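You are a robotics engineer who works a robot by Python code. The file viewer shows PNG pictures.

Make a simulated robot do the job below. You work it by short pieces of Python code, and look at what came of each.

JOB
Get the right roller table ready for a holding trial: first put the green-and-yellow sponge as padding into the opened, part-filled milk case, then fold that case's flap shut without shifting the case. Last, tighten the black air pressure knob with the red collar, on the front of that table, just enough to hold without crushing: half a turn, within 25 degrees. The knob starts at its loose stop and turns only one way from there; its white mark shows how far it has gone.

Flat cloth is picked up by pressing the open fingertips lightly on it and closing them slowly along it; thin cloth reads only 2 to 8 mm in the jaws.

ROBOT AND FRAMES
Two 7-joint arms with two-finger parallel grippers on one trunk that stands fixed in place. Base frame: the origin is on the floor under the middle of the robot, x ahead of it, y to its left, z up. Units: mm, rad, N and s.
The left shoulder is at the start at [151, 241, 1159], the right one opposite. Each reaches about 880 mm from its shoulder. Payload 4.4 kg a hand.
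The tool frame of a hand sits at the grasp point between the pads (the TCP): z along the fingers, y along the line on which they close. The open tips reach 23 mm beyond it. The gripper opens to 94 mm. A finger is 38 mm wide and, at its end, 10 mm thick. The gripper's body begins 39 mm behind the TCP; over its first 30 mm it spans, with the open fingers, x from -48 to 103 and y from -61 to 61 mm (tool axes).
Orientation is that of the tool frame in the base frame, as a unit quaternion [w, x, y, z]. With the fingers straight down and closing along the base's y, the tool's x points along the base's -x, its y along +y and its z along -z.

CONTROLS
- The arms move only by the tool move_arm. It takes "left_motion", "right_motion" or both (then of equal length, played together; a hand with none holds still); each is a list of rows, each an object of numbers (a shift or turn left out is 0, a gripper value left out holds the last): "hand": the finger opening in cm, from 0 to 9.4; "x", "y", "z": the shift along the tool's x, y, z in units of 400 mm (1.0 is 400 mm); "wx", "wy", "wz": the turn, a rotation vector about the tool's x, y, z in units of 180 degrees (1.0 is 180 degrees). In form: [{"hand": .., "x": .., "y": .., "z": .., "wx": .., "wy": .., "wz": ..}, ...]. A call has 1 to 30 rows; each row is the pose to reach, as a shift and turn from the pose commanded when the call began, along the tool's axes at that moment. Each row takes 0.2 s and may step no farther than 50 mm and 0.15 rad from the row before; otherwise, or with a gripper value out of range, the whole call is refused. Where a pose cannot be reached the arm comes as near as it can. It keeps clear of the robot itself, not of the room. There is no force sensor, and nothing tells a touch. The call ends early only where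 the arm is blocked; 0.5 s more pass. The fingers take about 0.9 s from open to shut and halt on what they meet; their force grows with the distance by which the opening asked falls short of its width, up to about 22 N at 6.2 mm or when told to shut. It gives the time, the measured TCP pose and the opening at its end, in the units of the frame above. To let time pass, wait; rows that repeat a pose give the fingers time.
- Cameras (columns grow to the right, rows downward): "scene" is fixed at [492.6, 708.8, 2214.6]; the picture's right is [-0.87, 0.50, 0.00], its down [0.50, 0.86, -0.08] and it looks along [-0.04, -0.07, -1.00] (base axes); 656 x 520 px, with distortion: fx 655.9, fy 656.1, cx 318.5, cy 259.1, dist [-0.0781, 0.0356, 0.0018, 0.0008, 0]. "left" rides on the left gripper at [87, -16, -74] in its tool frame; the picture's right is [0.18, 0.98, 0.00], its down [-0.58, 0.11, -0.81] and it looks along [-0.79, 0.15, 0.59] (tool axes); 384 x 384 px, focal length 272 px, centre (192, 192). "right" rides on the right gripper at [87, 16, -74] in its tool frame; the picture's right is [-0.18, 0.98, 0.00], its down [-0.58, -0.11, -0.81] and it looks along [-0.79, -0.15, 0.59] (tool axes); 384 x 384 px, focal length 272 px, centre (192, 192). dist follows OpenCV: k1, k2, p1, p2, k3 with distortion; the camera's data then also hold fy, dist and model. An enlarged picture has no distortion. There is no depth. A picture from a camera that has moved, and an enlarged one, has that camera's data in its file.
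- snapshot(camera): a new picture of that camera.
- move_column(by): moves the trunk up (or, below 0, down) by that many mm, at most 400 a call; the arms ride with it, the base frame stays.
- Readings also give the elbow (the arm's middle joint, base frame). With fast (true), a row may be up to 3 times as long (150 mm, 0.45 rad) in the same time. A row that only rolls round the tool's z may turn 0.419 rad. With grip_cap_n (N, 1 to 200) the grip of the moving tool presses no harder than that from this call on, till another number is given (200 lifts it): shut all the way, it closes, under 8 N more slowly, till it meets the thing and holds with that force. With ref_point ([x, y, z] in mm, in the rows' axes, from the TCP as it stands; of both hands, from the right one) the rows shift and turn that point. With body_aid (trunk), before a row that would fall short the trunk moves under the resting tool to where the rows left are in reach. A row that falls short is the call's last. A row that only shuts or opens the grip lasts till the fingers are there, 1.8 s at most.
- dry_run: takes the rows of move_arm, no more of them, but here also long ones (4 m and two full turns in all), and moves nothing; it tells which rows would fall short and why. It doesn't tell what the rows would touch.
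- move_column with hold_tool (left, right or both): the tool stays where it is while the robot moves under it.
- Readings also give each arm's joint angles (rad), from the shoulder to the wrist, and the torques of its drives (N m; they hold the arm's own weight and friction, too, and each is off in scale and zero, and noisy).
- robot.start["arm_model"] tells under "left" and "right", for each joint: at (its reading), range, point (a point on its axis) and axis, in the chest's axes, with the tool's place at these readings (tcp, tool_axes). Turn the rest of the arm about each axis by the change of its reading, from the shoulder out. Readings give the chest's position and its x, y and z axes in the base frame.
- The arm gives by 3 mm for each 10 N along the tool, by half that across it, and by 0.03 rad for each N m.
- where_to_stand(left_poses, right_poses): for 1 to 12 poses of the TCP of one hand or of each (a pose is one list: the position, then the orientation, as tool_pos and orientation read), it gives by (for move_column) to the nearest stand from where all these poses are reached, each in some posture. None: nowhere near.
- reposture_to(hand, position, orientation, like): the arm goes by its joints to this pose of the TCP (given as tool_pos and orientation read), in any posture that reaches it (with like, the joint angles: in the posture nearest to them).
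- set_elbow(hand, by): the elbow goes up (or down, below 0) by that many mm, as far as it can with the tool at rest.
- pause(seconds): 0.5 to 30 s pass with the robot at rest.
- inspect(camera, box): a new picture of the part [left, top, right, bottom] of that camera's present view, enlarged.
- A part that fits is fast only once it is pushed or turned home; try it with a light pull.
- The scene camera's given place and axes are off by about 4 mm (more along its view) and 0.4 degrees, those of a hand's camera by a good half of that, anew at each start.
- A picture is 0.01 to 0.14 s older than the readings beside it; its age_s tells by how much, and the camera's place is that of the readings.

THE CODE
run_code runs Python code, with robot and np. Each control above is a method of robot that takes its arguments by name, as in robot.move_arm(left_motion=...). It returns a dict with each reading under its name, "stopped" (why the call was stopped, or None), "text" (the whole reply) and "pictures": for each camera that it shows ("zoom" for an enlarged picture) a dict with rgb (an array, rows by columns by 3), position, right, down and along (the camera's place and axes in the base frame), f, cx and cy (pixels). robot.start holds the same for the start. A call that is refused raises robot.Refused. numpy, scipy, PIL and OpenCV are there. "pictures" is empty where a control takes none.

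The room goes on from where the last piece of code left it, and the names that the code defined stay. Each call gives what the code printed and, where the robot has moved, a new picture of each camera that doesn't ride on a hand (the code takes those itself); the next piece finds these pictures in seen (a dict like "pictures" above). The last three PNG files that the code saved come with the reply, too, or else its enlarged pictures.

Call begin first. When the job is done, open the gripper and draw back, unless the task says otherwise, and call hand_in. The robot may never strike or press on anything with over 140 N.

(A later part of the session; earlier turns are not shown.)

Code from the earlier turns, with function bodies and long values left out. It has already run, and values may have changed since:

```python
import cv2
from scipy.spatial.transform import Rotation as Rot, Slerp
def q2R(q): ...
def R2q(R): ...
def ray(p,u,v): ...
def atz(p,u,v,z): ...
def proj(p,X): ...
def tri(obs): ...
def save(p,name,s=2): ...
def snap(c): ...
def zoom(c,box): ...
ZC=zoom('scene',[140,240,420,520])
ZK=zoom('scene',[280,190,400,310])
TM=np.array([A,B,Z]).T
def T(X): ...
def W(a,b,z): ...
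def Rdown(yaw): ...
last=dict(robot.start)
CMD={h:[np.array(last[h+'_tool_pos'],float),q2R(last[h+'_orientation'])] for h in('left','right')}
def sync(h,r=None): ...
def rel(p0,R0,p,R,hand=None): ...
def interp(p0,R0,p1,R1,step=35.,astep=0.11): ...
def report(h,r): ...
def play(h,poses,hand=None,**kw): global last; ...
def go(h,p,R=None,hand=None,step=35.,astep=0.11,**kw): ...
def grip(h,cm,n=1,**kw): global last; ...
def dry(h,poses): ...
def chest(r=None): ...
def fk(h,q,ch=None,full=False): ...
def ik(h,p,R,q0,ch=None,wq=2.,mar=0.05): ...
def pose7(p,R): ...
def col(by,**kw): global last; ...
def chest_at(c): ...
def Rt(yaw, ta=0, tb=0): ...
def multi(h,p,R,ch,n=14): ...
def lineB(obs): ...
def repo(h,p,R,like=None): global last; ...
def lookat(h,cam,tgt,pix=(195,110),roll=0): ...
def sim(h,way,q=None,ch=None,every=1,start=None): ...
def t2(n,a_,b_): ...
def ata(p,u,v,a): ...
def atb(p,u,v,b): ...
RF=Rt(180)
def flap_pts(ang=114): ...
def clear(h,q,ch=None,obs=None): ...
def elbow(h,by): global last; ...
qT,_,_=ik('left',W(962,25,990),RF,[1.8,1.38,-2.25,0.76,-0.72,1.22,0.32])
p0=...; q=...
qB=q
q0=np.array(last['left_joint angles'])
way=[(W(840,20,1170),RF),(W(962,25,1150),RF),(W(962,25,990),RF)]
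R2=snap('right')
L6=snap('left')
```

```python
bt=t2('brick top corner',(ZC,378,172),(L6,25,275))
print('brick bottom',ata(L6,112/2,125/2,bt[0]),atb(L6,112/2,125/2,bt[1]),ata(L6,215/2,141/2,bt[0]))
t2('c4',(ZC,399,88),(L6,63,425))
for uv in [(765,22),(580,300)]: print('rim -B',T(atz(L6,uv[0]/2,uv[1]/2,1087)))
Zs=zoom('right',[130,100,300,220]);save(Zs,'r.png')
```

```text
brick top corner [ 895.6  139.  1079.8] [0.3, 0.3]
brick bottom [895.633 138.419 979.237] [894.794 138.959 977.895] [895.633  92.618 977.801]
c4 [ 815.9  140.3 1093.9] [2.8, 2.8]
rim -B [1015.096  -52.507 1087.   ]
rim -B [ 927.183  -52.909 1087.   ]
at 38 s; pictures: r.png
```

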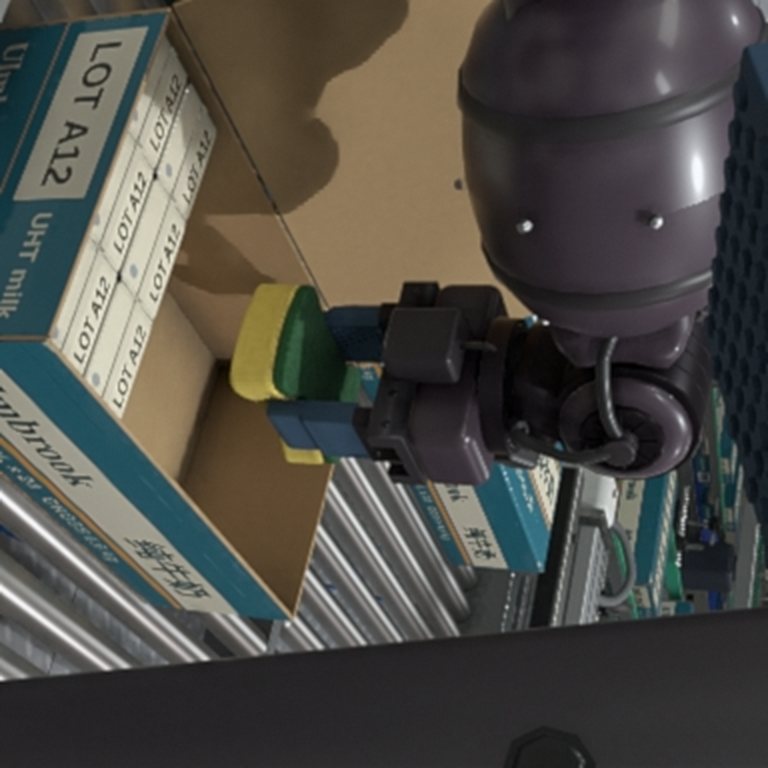

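```python
go('left',W(963,30,1045),step=18);print(clear('left',last['left_joint angles']))
L7=snap('left');save(L7,'l.png')
Zs=zoom('right',[110,80,280,220]);save(Zs,'r.png')
```

```text
t=40.7 stop=None T=[ 964.1   28.8 1044.9] err=[ 1.1 -1.2 -0.1] rerr=[-0.1 -0.1 -0.2] w=45.6
   q [1.848, 1.45, -2.028, 0.766, -0.953, 1.372, 0.368] elbow [ 636.  127. 1259.] tq [24.85, 4.96, 5.7, -3.69, -0.03, 0.07, 0.03]
[37, 73]
at 41 s; pictures: scene, l.png, r.png
```

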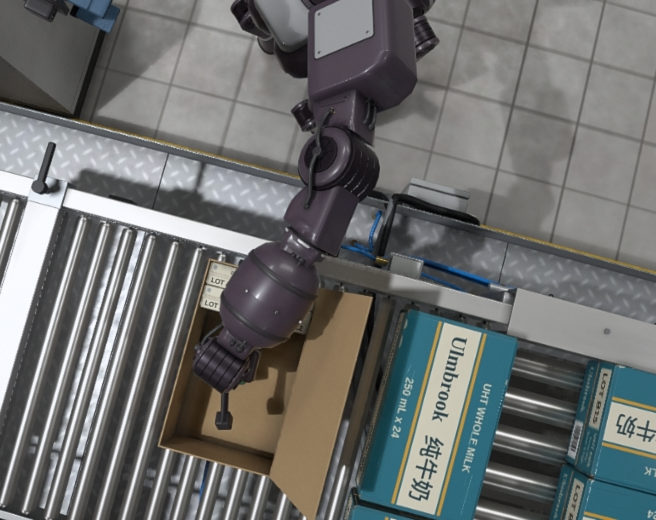

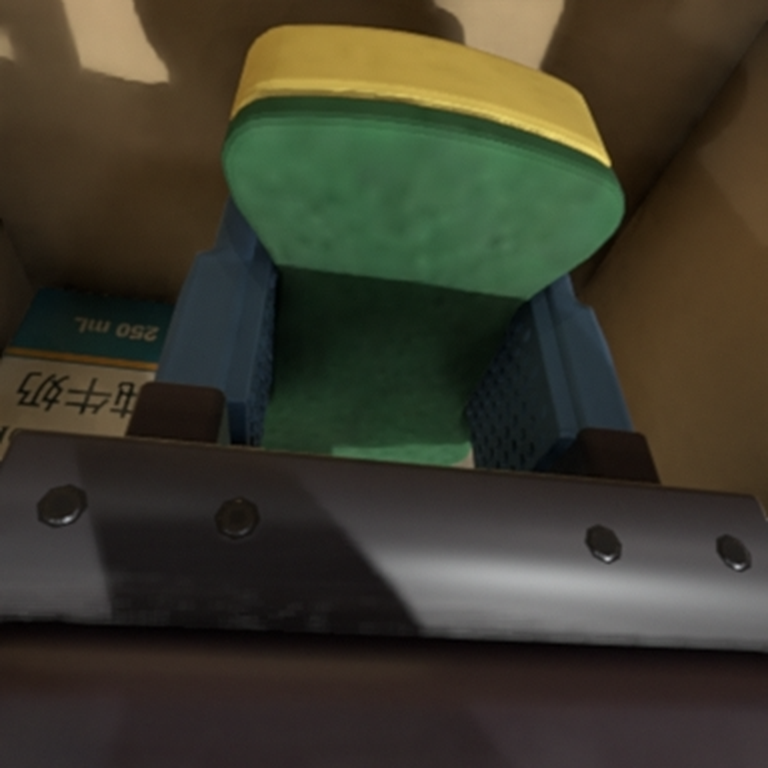

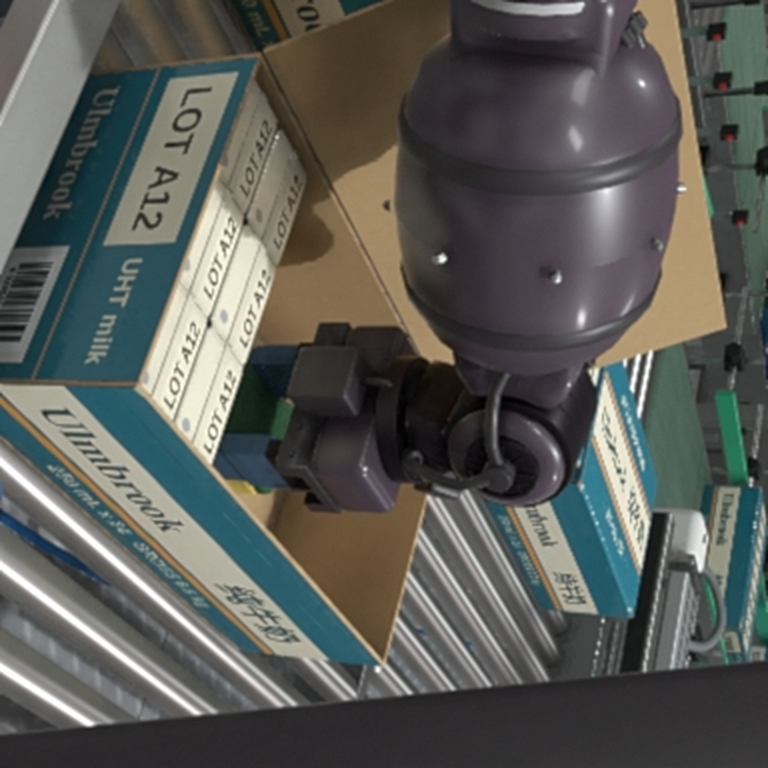

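```python
fb=t2('brick bottom',(L6,56,62.5),(L7,41,288))
zf=float(np.clip(fb[2]-1,972,982))
go('left',W(963,28,zf+31),step=10);print(clear('left',last['left_joint angles']))
L8=snap('left');save(L8,'l0.png')
for w_ in (5.5,6.5,7.6): grip('left',w_)
L9=snap('left');save(L9,'l.png')
```

```text
brick bottom [894.5 138.9 977.6] [0.2, 0.2]
t=42.0 stop=None T=[ 964.1   27.9 1008.9] err=[ 1.1 -0.1  1.3] rerr=[-0.1 -0.1 -0.2] w=45.6
   q [1.773, 1.436, -2.014, 0.78, -0.93, 1.306, 0.37] elbow [ 637.  125. 1242.] tq [24.34, 6.04, 5.75, -3.92, 0.06, 0.0, 0.0]
[28, 43]
t=42.7 stop=None T=[ 964.2   27.9 1008.7] err=[ 1.2 -0.1  1.1] rerr=[-0.1 -0.1 -0.2] w=56.9
   q [1.773, 1.436, -2.014, 0.78, -0.93, 1.306, 0.37] elbow [ 637.  125. 1242.] tq [24.73, 6.02, 5.47, -3.79, -0.03, 0.0, 0.03]
t=43.5 stop=None T=[ 964.1   27.9 1008.7] err=[ 1.1 -0.1  1.1] rerr=[-0.1 -0.1 -0.2] w=64.8
   q [1.773, 1.436, -2.014, 0.78, -0.93, 1.306, 0.37] elbow [ 637.  125. 1242.] tq [24.7, 5.99, 5.49, -3.8, -0.01, -0.01, 0.02]
t=44.1 stop=None T=[ 964.2   27.8 1008.7] err=[ 1.2 -0.2  1.1] rerr=[-0.1 -0.1 -0.2] w=75.6
   q [1.773, 1.436, -2.014, 0.78, -0.93, 1.306, 0.37] elbow [ 637.  125. 1242.] tq [24.69, 6.37, 5.48, -3.73, -0.03, 0.01, 0.03]
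at 44 s; pictures: scene, l0.png, l.png
```

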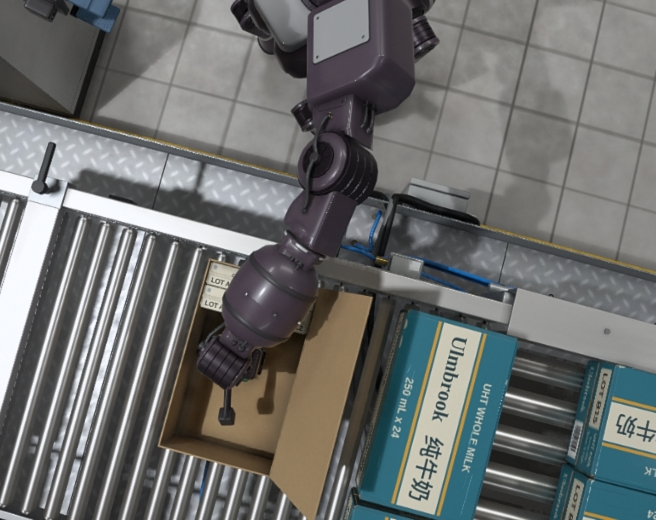

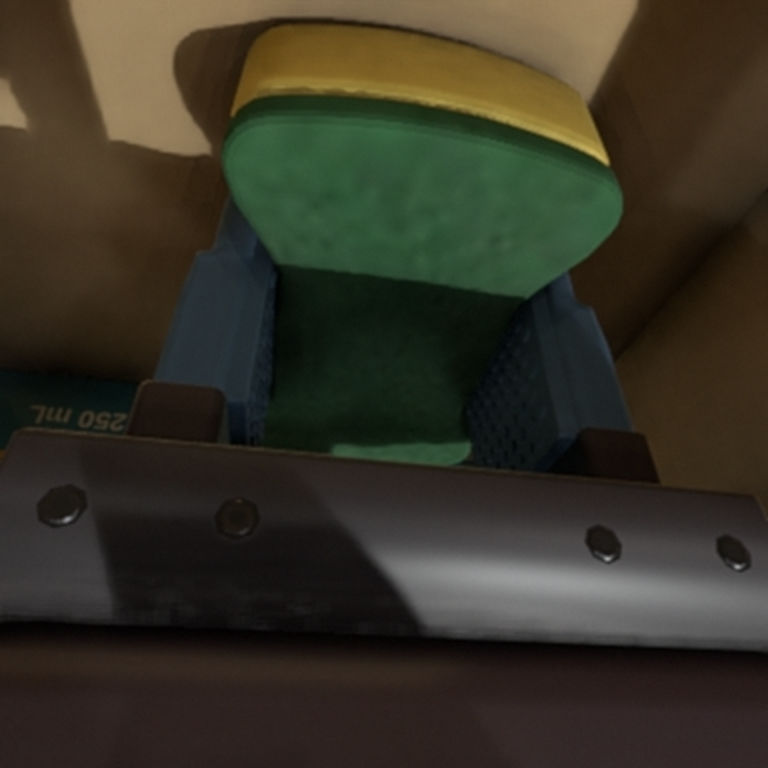

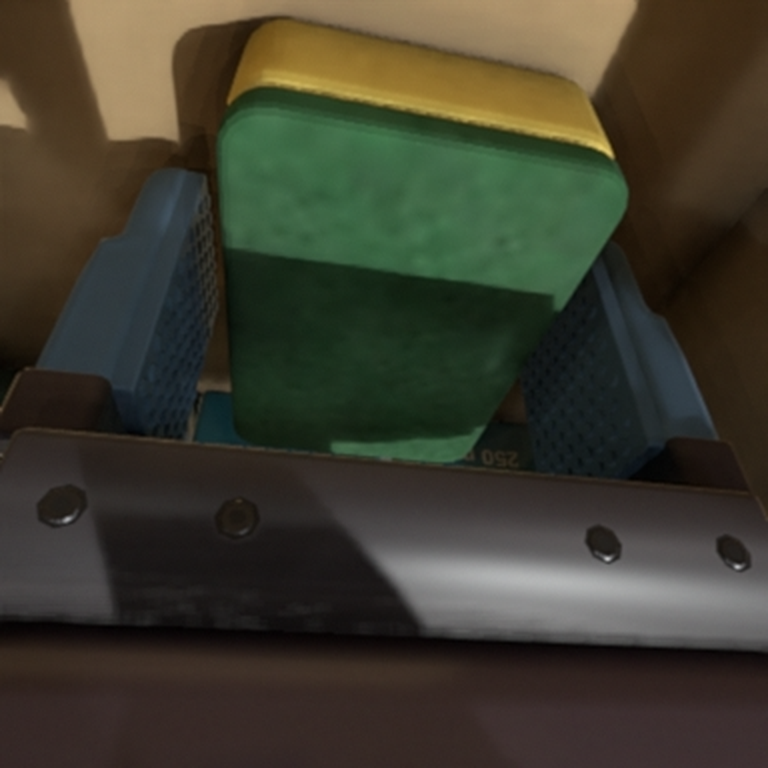

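```python
go('left',W(963,28,1150),step=22);print(clear('left',last['left_joint angles']))
L10=snap('left');save(L10,'l0.png')
go('left',W(830,15,1170));print(clear('left',last['left_joint angles']))
L11=snap('left');save(L11,'l1.png')
go('left',W(660,20,1200));print(clear('left',last['left_joint angles']))
ZC2=zoom('scene',[140,240,420,520]);save(ZC2,'s.png',1.5)
```

```text
t=46.1 stop=None T=[ 964.    28.9 1149.6] err=[ 1.   0.9 -0.4] rerr=[-0.1 -0.1 -0.2] w=75.6
   q [2.002, 1.447, -1.974, 0.651, -1.061, 1.59, 0.346] elbow [ 628.  120. 1286.] tq [24.79, 1.52, 5.34, -2.7, -0.01, -0.03, 0.05]
[66, 150]
t=47.4 stop=None T=[ 831.4   15.1 1169.1] err=[ 1.4  0.1 -0.9] rerr=[ 0.   0.  -0.2] w=75.6
   q [2.257, 1.824, -1.923, 1.461, -1.269, 1.62, 0.829] elbow [ 574.  248. 1304.] tq [17.29, -4.55, 10.03, -1.52, 0.05, 0.08, 0.0]
[65, 175]
t=49.6 stop=None T=[ 659.4   21.9 1199.4] err=[-0.6  1.9 -0.6] rerr=[-0.1 -0.1 -0.2] w=75.6
   q [2.532, 2.101, -1.89, 2.054, -1.255, 1.838, 1.25] elbow [ 525.  327. 1261.] tq [8.82, -8.64, 8.8, -1.18, -0.02, -0.06, 0.02]
[144, 238]
at 50 s; pictures: scene, l0.png, l1.png, s.png
```

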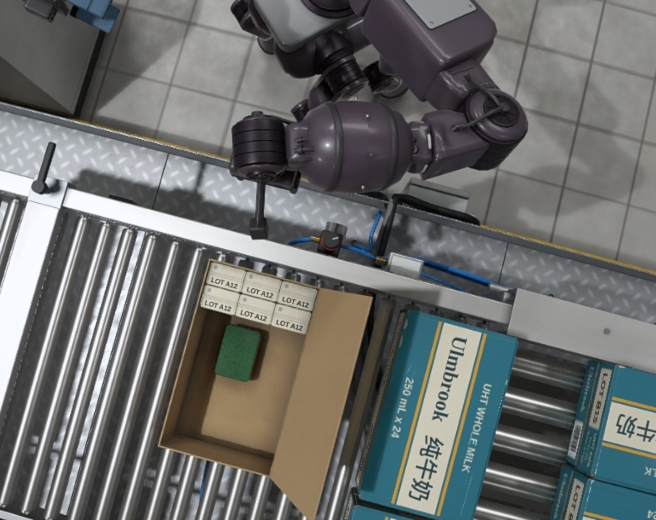

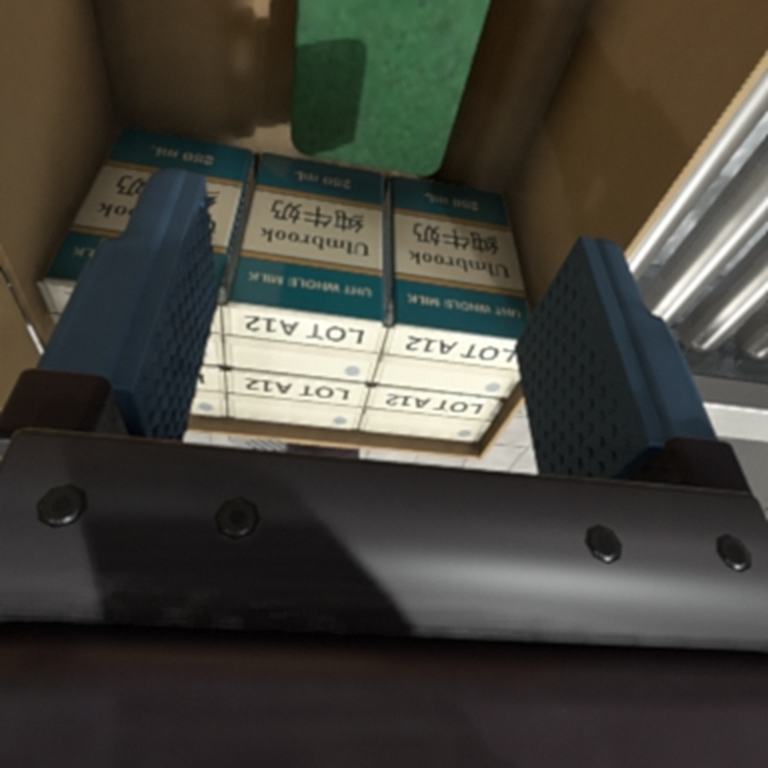

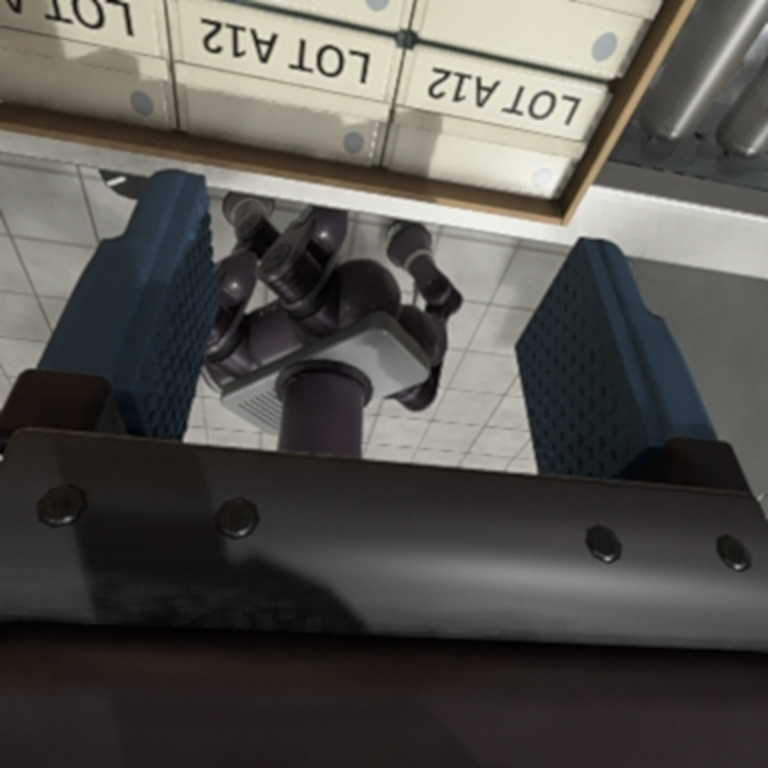

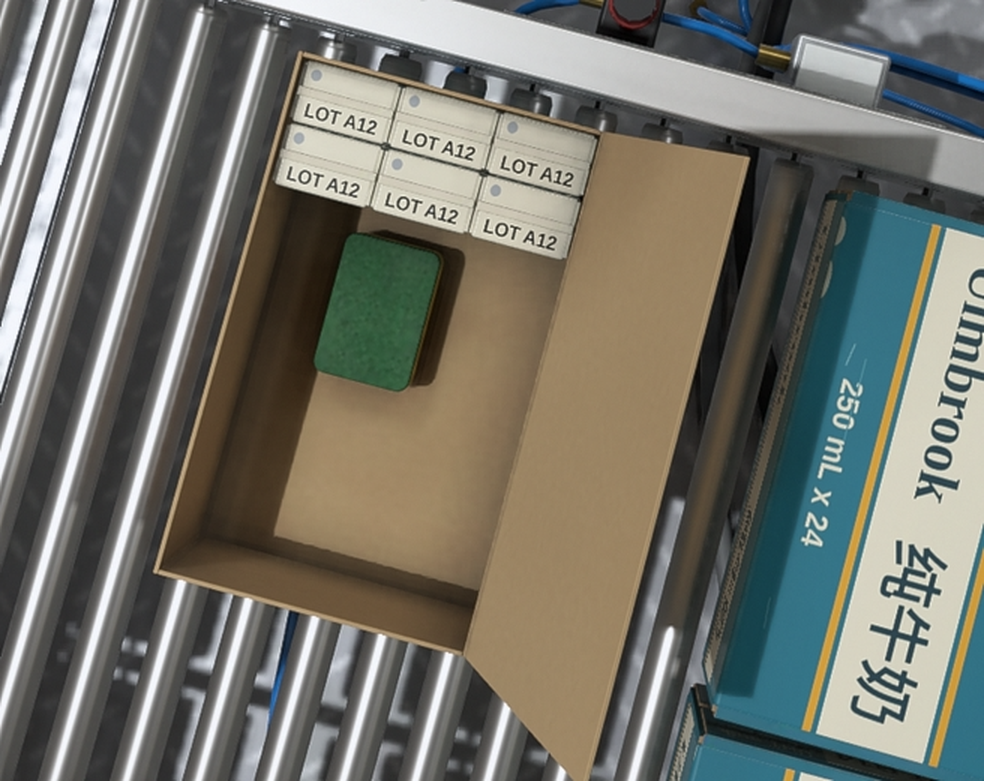

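```python
X,e=tri([(ZC,200,34),(L10,481/2,457/2),(L11,567/2,224/2)]);print('c1',T(X),e)
X,e=tri([(L10,481/2,457/2),(L11,567/2,224/2)]);print('c1 hand only',T(X),e)
X,e=tri([(L10,371/2,384/2),(L11,405/2,38/2)]);print('brickX hand only',T(X),e)
X,e=tri([(ZC,257,97),(L10,371/2,384/2),(L11,405/2,38/2)]);print('brickX',T(X),e)
X,e=tri([(ZK,319,207),(L11,108/2,183/2)]);print('mark out',T(X),e)
HB,HZ=141.5,1089.
def fingerpts():
    P_=[]
    for x in(-19,19):
        for z,hy in((23,10),(0,11),(-1,15),(-30,17)):
            for y in(-hy,hy): P_.append([x,y,z])
    return np.array(P_,float)
FP=fingerpts()
RP=Rot.from_euler('z',np.radians(-18)).as_matrix()@Rt(180,62)
print(T(RP[:,2]),T(RP[:,0]),T(RP[:,1]))
def flap_pose(phi,s=165,a=832,gap=0,R=RP):
    t=np.radians(phi);d=np.array([0,-np.cos(t),np.sin(t)]);n=np.array([0,np.sin(t),np.cos(t)])
    off=(TM.T@R@FP.T).T;off=off[off[:,0]+a>808]
    k=np.min(off@n);tip=TM.T@R@np.array([0,0,20.])
    c=np.array([a,HB,HZ])+d*(s-tip@d)+n*(3+gap-k)
    return W(*c)
BP=np.array([[x,y,z] for x in(-48,0,30) for y in(-52,52) for z in(-39,-95)]+[[115,-30,-60],[115,0,-60],[115,-30,-90]],float)
for phi in (114,90,60,30,10,0):
    p=flap_pose(phi);t=np.radians(phi);n=np.array([0,np.sin(t),np.cos(t)])
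    bp=(TM.T@(RP@BP.T+p[:,None])).T
    print(phi,T(p).round(),'body max a',bp[:-3,0].max().round(),'cam',bp[-3:].round().tolist(),'min z',bp[:,2].min().round())
way=[(W(660,290,1230),RP),(flap_pose(114,gap=35,a=740),RP),(flap_pose(114,gap=35),RP)]+[(flap_pose(p),RP) for p in (114,100,80,60,40,20,0)]
q=sim('left',way);dry('left',way)
```

```text
c1 [ 812.173  -54.204 1085.079] [2.5, 2.2, 0.8]
c1 hand only [ 810.637  -53.633 1084.018] [1.0, 1.0]
brickX hand only [ 855.083   13.414 1076.974] [0.2, 0.2]
brickX [ 856.229   12.489 1078.28 ] [2.3, 1.4, 1.1]
mark out [708.79  150.363 966.754] [1.1, 1.1]
[ 0.84  -0.273 -0.469] [ 0.446 -0.145  0.883] [-0.309 -0.951  0.   ]
114 [ 832.  236. 1239.] body max a 829.0 cam [[842.0, 264.0, 1369.0], [833.0, 236.0, 1369.0], [817.0, 273.0, 1383.0]] min z 1215.0
90 [ 832.  163. 1263.] body max a 829.0 cam [[842.0, 191.0, 1393.0], [833.0, 163.0, 1393.0], [817.0, 199.0, 1407.0]] min z 1239.0
60 [ 832.   81. 1251.] body max a 829.0 cam [[842.0, 109.0, 1380.0], [833.0, 80.0, 1380.0], [817.0, 117.0, 1394.0]] min z 1227.0
30 [ 832.   15. 1200.] body max a 829.0 cam [[842.0, 44.0, 1330.0], [833.0, 15.0, 1330.0], [817.0, 52.0, 1344.0]] min z 1176.0
10 [ 832.  -12. 1149.] body max a 829.0 cam [[842.0, 17.0, 1279.0], [833.0, -12.0, 1279.0], [817.0, 25.0, 1293.0]] min z 1125.0
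0 [ 832.  -18. 1120.] body max a 829.0 cam [[842.0, 10.0, 1249.0], [833.0, -18.0, 1249.0], [817.0, 18.0, 1263.0]] min z 1096.0
Traceback (most recent call last):
  File "code31", line 28, in <module>
    way=[(W(660,290,1230),RP),(flap_pose(114,gap=35,a=740),RP),(flap_pose(114,gap=35),RP)]+[(flap_pose(p),RP) for p in (114,100,80,60,40,20,0)]
                               ~~~~~~~~~^^^^^^^^^^^^^^^^^^
  File "code31", line 20, in flap_pose
    k=np.min(off@n);tip=TM.T@R@np.array([0,0,20.])
ValueError: zero-size array to reduction operation minimum which has no identity
at 50 s; pictures: none, as the robot has not moved
```

```python
HB,HZ=141.5,1087.
RP=Rot.from_euler('z',np.radians(-12)).as_matrix()@Rt(180,64)
def flap_pose(phi,s=165,a=828,gap=0,R=None):
    R=RP if R is None else R
    t=np.radians(phi);d=np.array([0,-np.cos(t),np.sin(t)]);n=np.array([0,np.sin(t),np.cos(t)])
    off=(TM.T@R@FP.T).T;off=off[off[:,0]+828>808]
    k=np.min(off@n);tip=TM.T@R@np.array([0,0,20.])
    return W(*(np.array([a,HB,HZ])+d*(s-tip@d)+n*(2+gap-k)))
BP=np.array([[x,y,z] for x in(-22,0,22) for y in np.linspace(-52,52,9) for z in(-39,-60,-95)]+[[-48,y,z] for y in(-20,20) for z in(-45,-85)]+[[115,-30,-60],[115,0,-60],[115,-30,-90]],float)
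for phi in (114,90,60,30,10,0):
    p=flap_pose(phi);fp=np.array([[a,HB-s*np.cos(np.radians(phi)),HZ+s*np.sin(np.radians(phi))] for a in np.linspace(811,900,31) for s in np.linspace(0,197,66)])
    bp=(TM.T@(RP@BP.T+p[:,None])).T
    print(phi,T(p).round(),'body-flap',np.min(np.linalg.norm(bp[:,None]-fp[None],axis=2)).round(),'min z',bp[:,2].min().round())
way=[(W(690,280,1230),RP),(flap_pose(114,gap=35,a=740),RP),(flap_pose(114,gap=35),RP)]+[(flap_pose(p),RP) for p in (114,100,80,60,40,20,0)]
q=sim('left',way);dry('left',way)
```

```text
114 [ 828.  234. 1237.] body-flap 14.0 min z 1213.0
90 [ 828.  160. 1261.] body-flap 19.0 min z 1237.0
60 [ 828.   79. 1248.] body-flap 27.0 min z 1225.0
30 [ 828.   13. 1198.] body-flap 38.0 min z 1174.0
10 [ 828.  -14. 1146.] body-flap 40.0 min z 1122.0
0 [ 828.  -20. 1116.] body-flap 31.0 min z 1093.0
[ 690.  280. 1230.] [ 2.8   2.52 -1.57  1.95 -1.97  1.71  0.34] worst 115.1 0.206 elbow [ 457.  380. 1138.]
[ 740.  266. 1222.] [ 1.96  2.52 -1.57  1.91 -1.85  0.85  0.59] worst 104.3 0.119 elbow [ 384.  411. 1259.]
[ 828.  266. 1222.] [ 1.62  2.52 -1.57  1.79 -1.65  0.41  0.49] worst 68.8 0.013 elbow [ 374.  396. 1317.]
[ 828.  234. 1237.] [ 1.8   2.52 -1.57  1.86 -1.8   0.58  0.59] worst 7.2 0.007 elbow [ 378.  406. 1286.]
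[ 828.  192. 1255.] [ 1.8   2.48 -1.5   1.92 -1.89  0.67  0.72] worst 0.0 0.0 elbow [ 390.  401. 1290.]
[ 828.  130. 1261.] [ 1.81  2.38 -1.45  1.98 -2.02  0.78  0.91] worst 0.0 0.0 elbow [ 425.  386. 1293.]
[ 828.   79. 1248.] [ 1.81  2.28 -1.45  2.02 -2.14  0.86  1.07] worst 0.0 0.0 elbow [ 457.  369. 1295.]
[ 828.   33. 1218.] [ 1.8   2.18 -1.49  2.06 -2.28  0.91  1.25] worst 0.0 0.0 elbow [ 488.  348. 1295.]
[ 828.   -2. 1173.] [ 1.76  2.09 -1.56  2.09 -2.44  0.93  1.43] worst 0.0 0.0 elbow [ 515.  326. 1294.]
[ 828.  -20. 1116.] [ 1.7   2.01 -1.64  2.1  -2.62  0.92  1.63] worst 0.0 0.0 elbow [ 537.  307. 1289.]
left hand would fall short: row 1, 2, 3, 4 (row 1: joint 2 at its end (1 is at the shoulder); short by 126.0 mm and 0.524 rad; another posture of the arm reaches the last pose; with body_aid the robot looks for a place from which the rows are in reach)
at 50 s; pictures: scene
```

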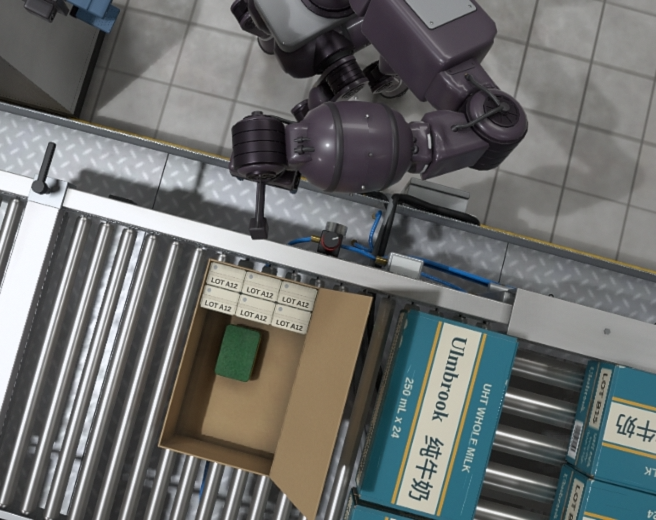

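```python
r=col(100,hold_tool='both')
grip('left',0)
RP=Rot.from_euler('z',np.radians(-15)).as_matrix()@Rt(180,60)
way=[(W(700,150,1240),Rot.from_euler('z',np.radians(-10)).as_matrix()@Rt(180,25)),(flap_pose(114,gap=30,a=745),Rot.from_euler('z',np.radians(-15)).as_matrix()@Rt(180,45)),(flap_pose(114,gap=30),RP)]+[(flap_pose(p),RP) for p in (114,100,80,60,40,20,0)]
q=sim('left',way);dry('left',way)
```

```text
time_s: 51.8
left_tool_pos: [448.4, 483.5, 1199.9]
left_orientation: [0.001, 0.922, 0.387, -0.001]
left_gripper_width: 75.6
left_joint angles: [2.238, 1.869, -2.22, 1.986, -1.307, 1.414, 1.201]
left_joint torques: [15.09, -6.22, 9.69, -1.14, -0.07, 0.08, 0.05]
left_elbow: [120.9, 592.1, 1407.8]
right_tool_pos: [544.3, 193.8, 1353.4]
right_orientation: [-0.217, -0.207, 0.78, 0.549]
right_gripper_width: 94.1
right_joint angles: [1.553, 0.257, -0.75, 1.143, -0.803, 1.319, -2.459]
right_joint torques: [26.41, 8.29, 9.54, 3.23, 0.86, -0.43, -0.08]
right_elbow: [459.9, -196.2, 1267.3]
trunk travel left (down, up): [-276.0, 112.0]
chest position: [44.8, -0.4, 1266.4]
chest axes: [[0.9984, 0.0, -0.0569], [0.0, 1.0, 0.0001], [0.0569, -0.0001, 0.9984]]
t=56.5 stop=None T=[ 660.1   20.7 1199.8] err=[ 0.1  0.7 -0.2] rerr=[ 0.1 -0.2 -0.2] w=0.0
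   q [2.231, 1.866, -2.215, 1.984, -1.306, 1.412, 1.201] elbow [ 506.  326. 1408.] tq [14.44, -6.56, 9.51, -1.53, 0.0, 0.02, 0.04]
[ 700.  150. 1240.] [ 2.26  2.31 -2.02  2.08 -1.74  1.45  0.8 ] worst 0.0 0.0 elbow [ 419.  426. 1317.]
[ 745.  263. 1226.] [ 1.95  2.52 -1.91  1.98 -1.8   0.9   0.45] worst 0.0 0.0 elbow [ 334.  464. 1316.]
[ 828.  263. 1226.] [ 2.07  2.4  -2.11  1.77 -1.98  0.57  0.52] worst 0.0 0.0 elbow [ 379.  448. 1312.]
[ 828.  235. 1238.] [ 2.1   2.37 -2.1   1.81 -2.04  0.62  0.62] worst 0.0 0.0 elbow [ 390.  442. 1316.]
[ 828.  193. 1256.] [ 2.13  2.31 -2.09  1.85 -2.11  0.7   0.74] worst 0.0 0.0 elbow [ 410.  431. 1326.]
[ 828.  130. 1262.] [ 2.16  2.19 -2.14  1.89 -2.23  0.76  0.96] worst 0.0 0.0 elbow [ 443.  407. 1346.]
[ 828.   79. 1249.] [ 2.16  2.06 -2.21  1.91 -2.34  0.77  1.18] worst 0.0 0.0 elbow [ 471.  380. 1369.]
[ 828.   33. 1219.] [ 2.11  1.91 -2.27  1.91 -2.48  0.76  1.44] worst 0.0 0.0 elbow [ 500.  343. 1392.]
[ 828.   -2. 1174.] [ 1.99  1.77 -2.3   1.9  -2.64  0.75  1.72] worst 0.0 0.0 elbow [ 528.  301. 1405.]
[ 828.  -19. 1117.] [ 1.83  1.65 -2.28  1.87 -2.81  0.75  1.97] worst 0.0 0.0 elbow [ 552.  264. 1398.]
every row is in reach
at 57 s; pictures: scene
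```

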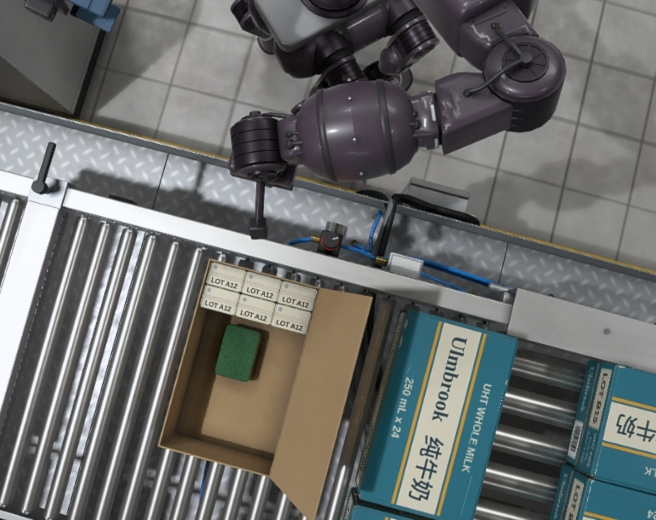

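```python
for p,R in way[:3]: go('left',p,R,step=28)
L12=snap('left');save(L12,'l.png')
Zs=zoom('right',[110,10,300,220]);save(Zs,'r.png')
```

```text
t=58.2 stop=None T=[ 701.   150.5 1239.3] err=[ 1.   0.5 -0.7] rerr=[-0.  -0.2  0. ] w=0.0
   q [2.197, 2.297, -1.997, 2.079, -1.731, 1.421, 0.803] elbow [ 419.  428. 1328.] tq [4.6, -8.82, 10.12, -0.17, -0.35, -0.21, 0.03]
t=60.3 stop=None T=[ 746.5  263.2 1224. ] err=[ 1.5  0.6 -1.7] rerr=[ 0.3 -0.1  0.1] w=0.0
   q [2.021, 2.527, -1.937, 1.97, -1.82, 0.946, 0.438] elbow [ 338.  463. 1302.] tq [-0.73, -7.56, 10.79, 0.34, -0.23, -0.52, 0.01]
t=61.9 stop=None T=[ 827.9  264.3 1226.4] err=[-0.1  1.7  0.7] rerr=[ 0.1  0.2 -0.2] w=0.0
   q [1.983, 2.375, -2.084, 1.773, -1.983, 0.511, 0.579] elbow [ 383.  448. 1333.] tq [1.73, -6.59, 11.2, -0.19, -0.16, -0.7, -0.02]
at 62 s; pictures: scene, l.png, r.png
```

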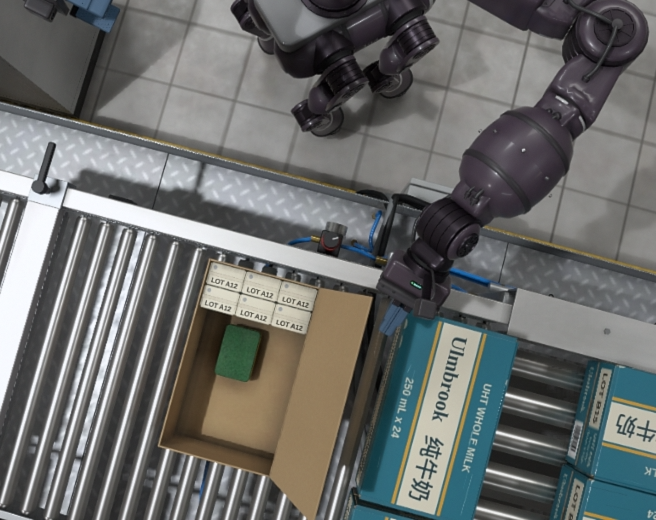

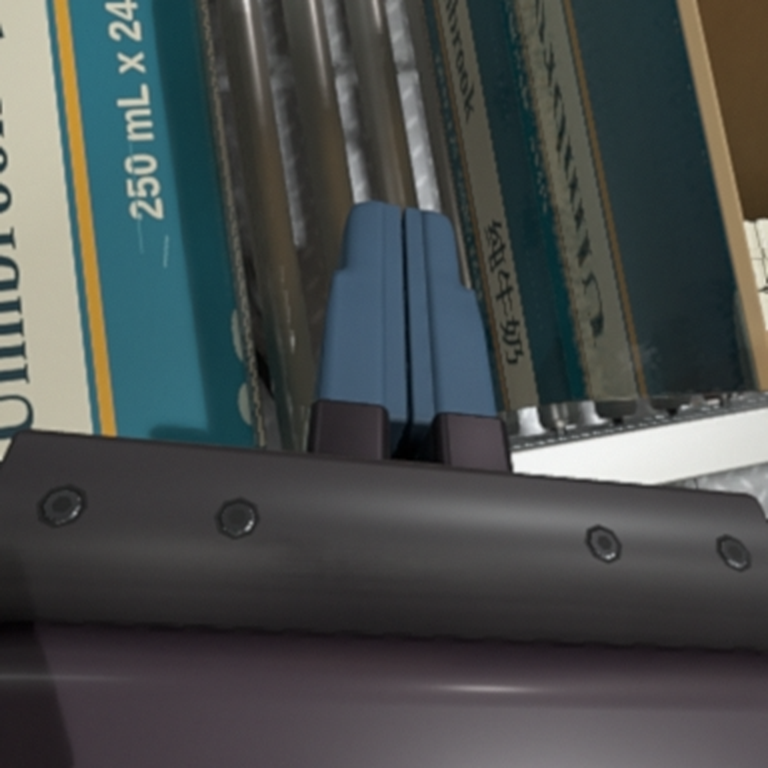

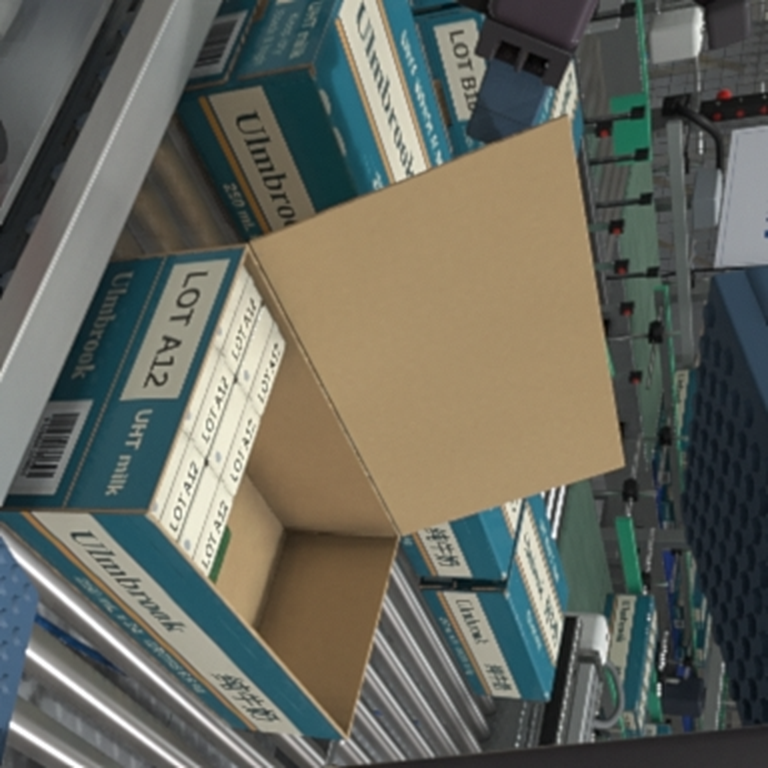

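```python
go('left',flap_pose(114,gap=6),step=10)
play('left',[(flap_pose(p),RP) for p in np.arange(115,91,-2.)])
Zs=zoom('right',[110,10,300,220]);save(Zs,'r.png')
ZC3=zoom('scene',[140,240,420,520]);save(ZC3,'s.png',1)
def shift(A_,B_,box):
    l,t,r_,b=box
    a=cv2.cvtColor(np.array(A_['rgb']).astype(np.uint8),cv2.COLOR_RGB2GRAY).astype(np.float32)
    c=cv2.cvtColor(np.array(B_['rgb']).astype(np.uint8),cv2.COLOR_RGB2GRAY).astype(np.float32)
    m=20;res=cv2.matchTemplate(c[max(t-m,0):b+m,l-m:r_+m],a[t:b,l:r_],cv2.TM_CCOEFF_NORMED)
    _,mx,_,loc=cv2.minMaxLoc(res);return loc[0]-m,loc[1]-min(m,t),round(mx,2)
print(shift(ZC,ZC3,(180,30,260,130)),shift(ZC,ZC3,(90,350,140,395)))
```

```text
t=63.5 stop=None T=[ 828.1  242.2 1235.2] err=[ 0.1  1.6 -0.3] rerr=[ 0.   0.2 -0.1] w=0.0
   q [1.993, 2.353, -2.065, 1.806, -2.035, 0.559, 0.656] elbow [ 388.  446. 1334.] tq [2.62, -6.36, 11.35, 0.04, -0.33, -0.53, 0.05]
t=66.3 stop=None T=[ 827.6  170.4 1260.4] err=[-0.4  0.2 -0.6] rerr=[ 0.1  0.2 -0.2] w=0.0
   q [2.033, 2.246, -2.037, 1.876, -2.155, 0.688, 0.866] elbow [ 423.  423. 1347.] tq [6.83, -6.6, 11.16, -0.73, -0.32, -0.46, -0.02]
(0, 0, 1.0) (0, 0, 1.0)
at 66 s; pictures: scene, r.png, s.png
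```

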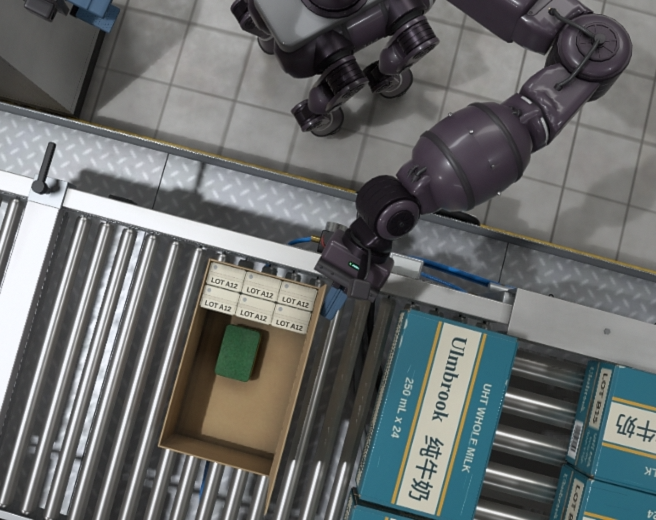

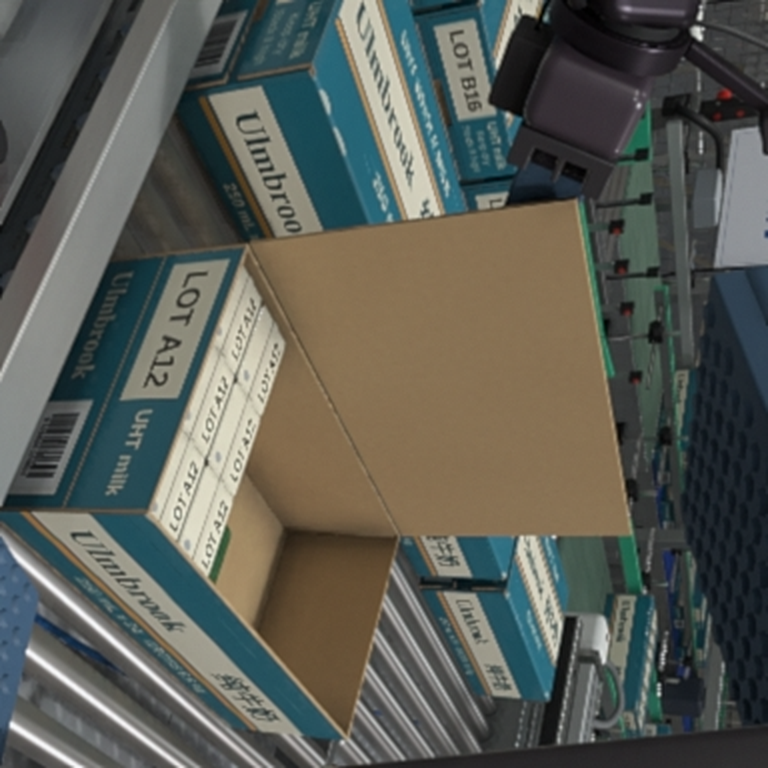

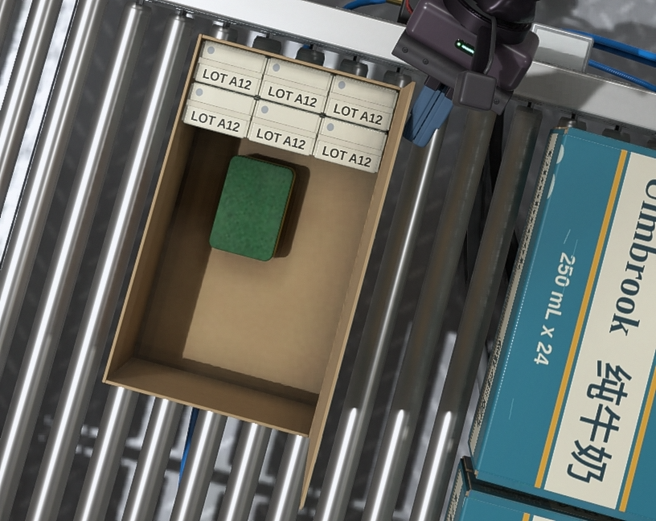

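```python
play('left',[(flap_pose(p),RP) for p in np.arange(91,44,-2.)])
Zs=zoom('right',[110,10,300,220]);save(Zs,'r.png')
ZC3=zoom('scene',[140,240,420,520]);save(ZC3,'s.png',1)
print(shift(ZC,ZC3,(180,30,230,130)),shift(ZC,ZC3,(90,350,140,395)))
```

```text
t=71.4 stop=None T=[ 827.2   43.3 1227.5] err=[-0.8 -0.4 -0.5] rerr=[ 0.1  0.2 -0.2] w=0.0
   q [1.981, 1.95, -2.121, 1.925, -2.449, 0.761, 1.389] elbow [ 491.  353. 1390.] tq [13.33, -3.65, 10.33, -0.92, -0.55, -0.06, 0.03]
(0, 0, 0.83) (0, 0, 0.98)
at 71 s; pictures: scene, r.png, s.png
```

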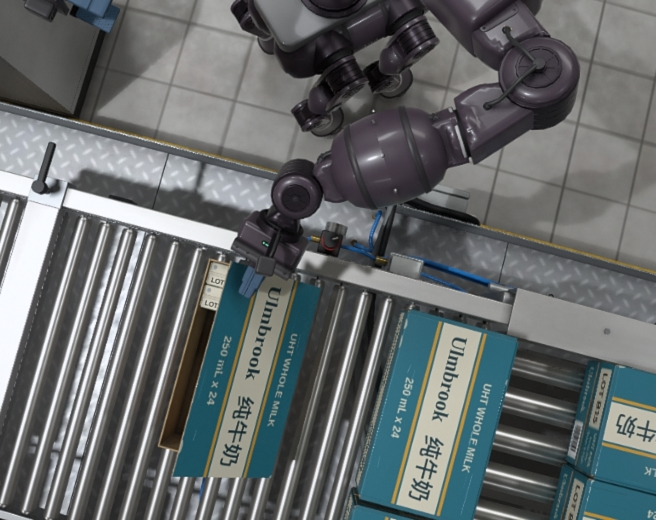

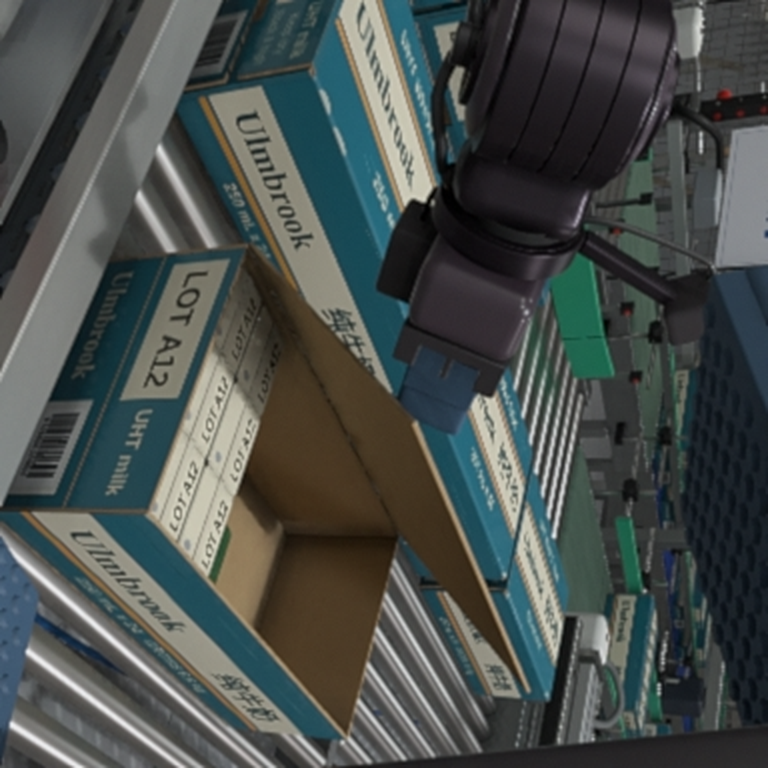

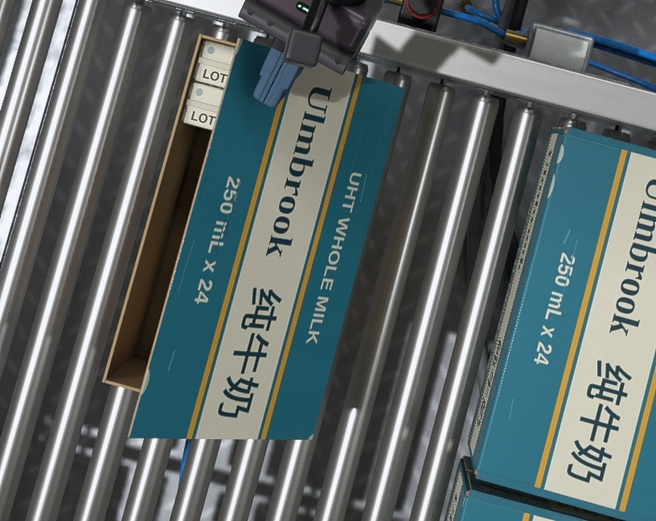

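```python
play('left',[(flap_pose(p),RP) for p in list(np.arange(43,8,-2.))+[7.5,6,5,4]])
Zs=zoom('right',[110,60,230,200]);save(Zs,'r.png')
ZC3=zoom('scene',[140,240,420,520]);save(ZC3,'s.png',1)
L13=snap('left');save(L13,'l.png')
```

```text
t=76.3 stop=None T=[ 827.8  -17.3 1127.8] err=[-0.2 -0.2 -1.1] rerr=[ 0.1  0.2 -0.2] w=0.0
   q [1.73, 1.691, -2.126, 1.881, -2.768, 0.773, 1.876] elbow [ 549.  279. 1391.] tq [19.34, 1.64, 9.3, -1.5, -0.61, 0.25, 0.04]
at 76 s; pictures: scene, r.png, s.png, l.png
```

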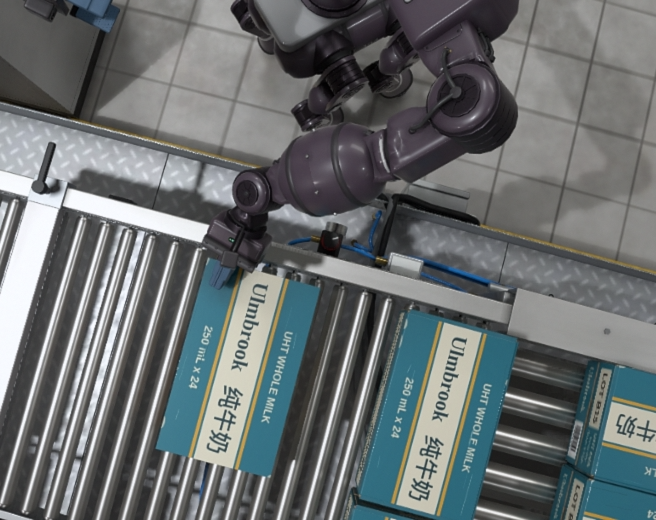

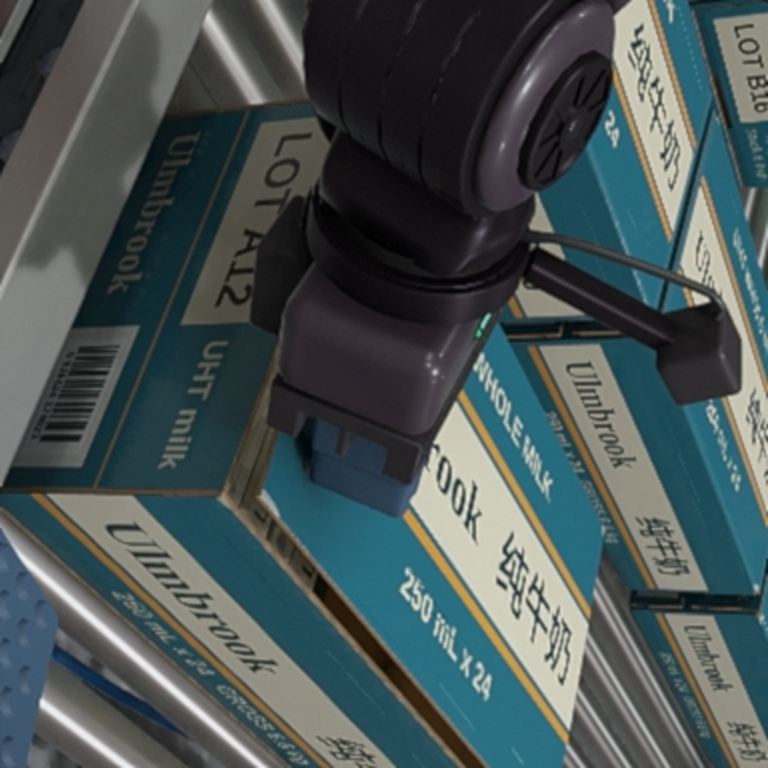

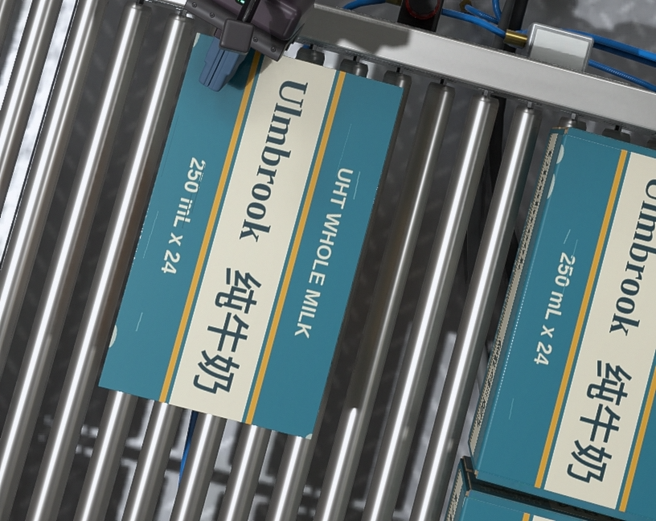

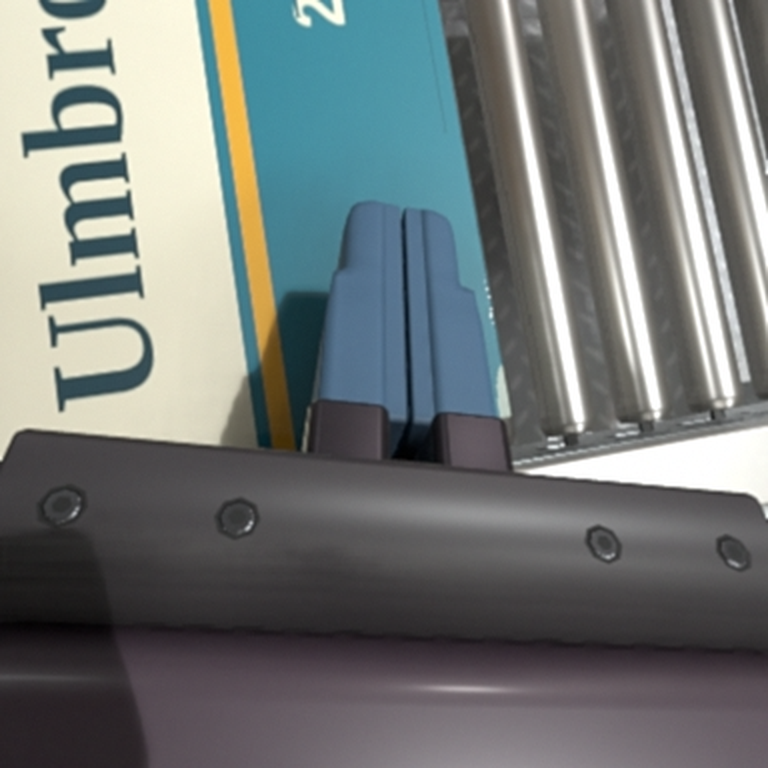

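```python
pf=T(CMD['left'][0]);print(pf)
go('left',W(pf[0],pf[1]-1,pf[2]-10),step=2.5)
Zs=zoom('right',[125,125,185,185]);save(Zs,'r.png')
```

```text
[ 828.     -17.188 1128.92 ]
t=77.6 stop=None T=[ 827.4  -17.7 1119. ] err=[-0.6  0.5  0.1] rerr=[ 0.   0.2 -0.1] w=0.0
   q [1.707, 1.679, -2.122, 1.873, -2.791, 0.771, 1.904] elbow [ 553.  274. 1388.] tq [18.92, 1.96, 9.1, -1.41, -0.47, 0.34, 0.04]
at 78 s; pictures: scene, r.png
```

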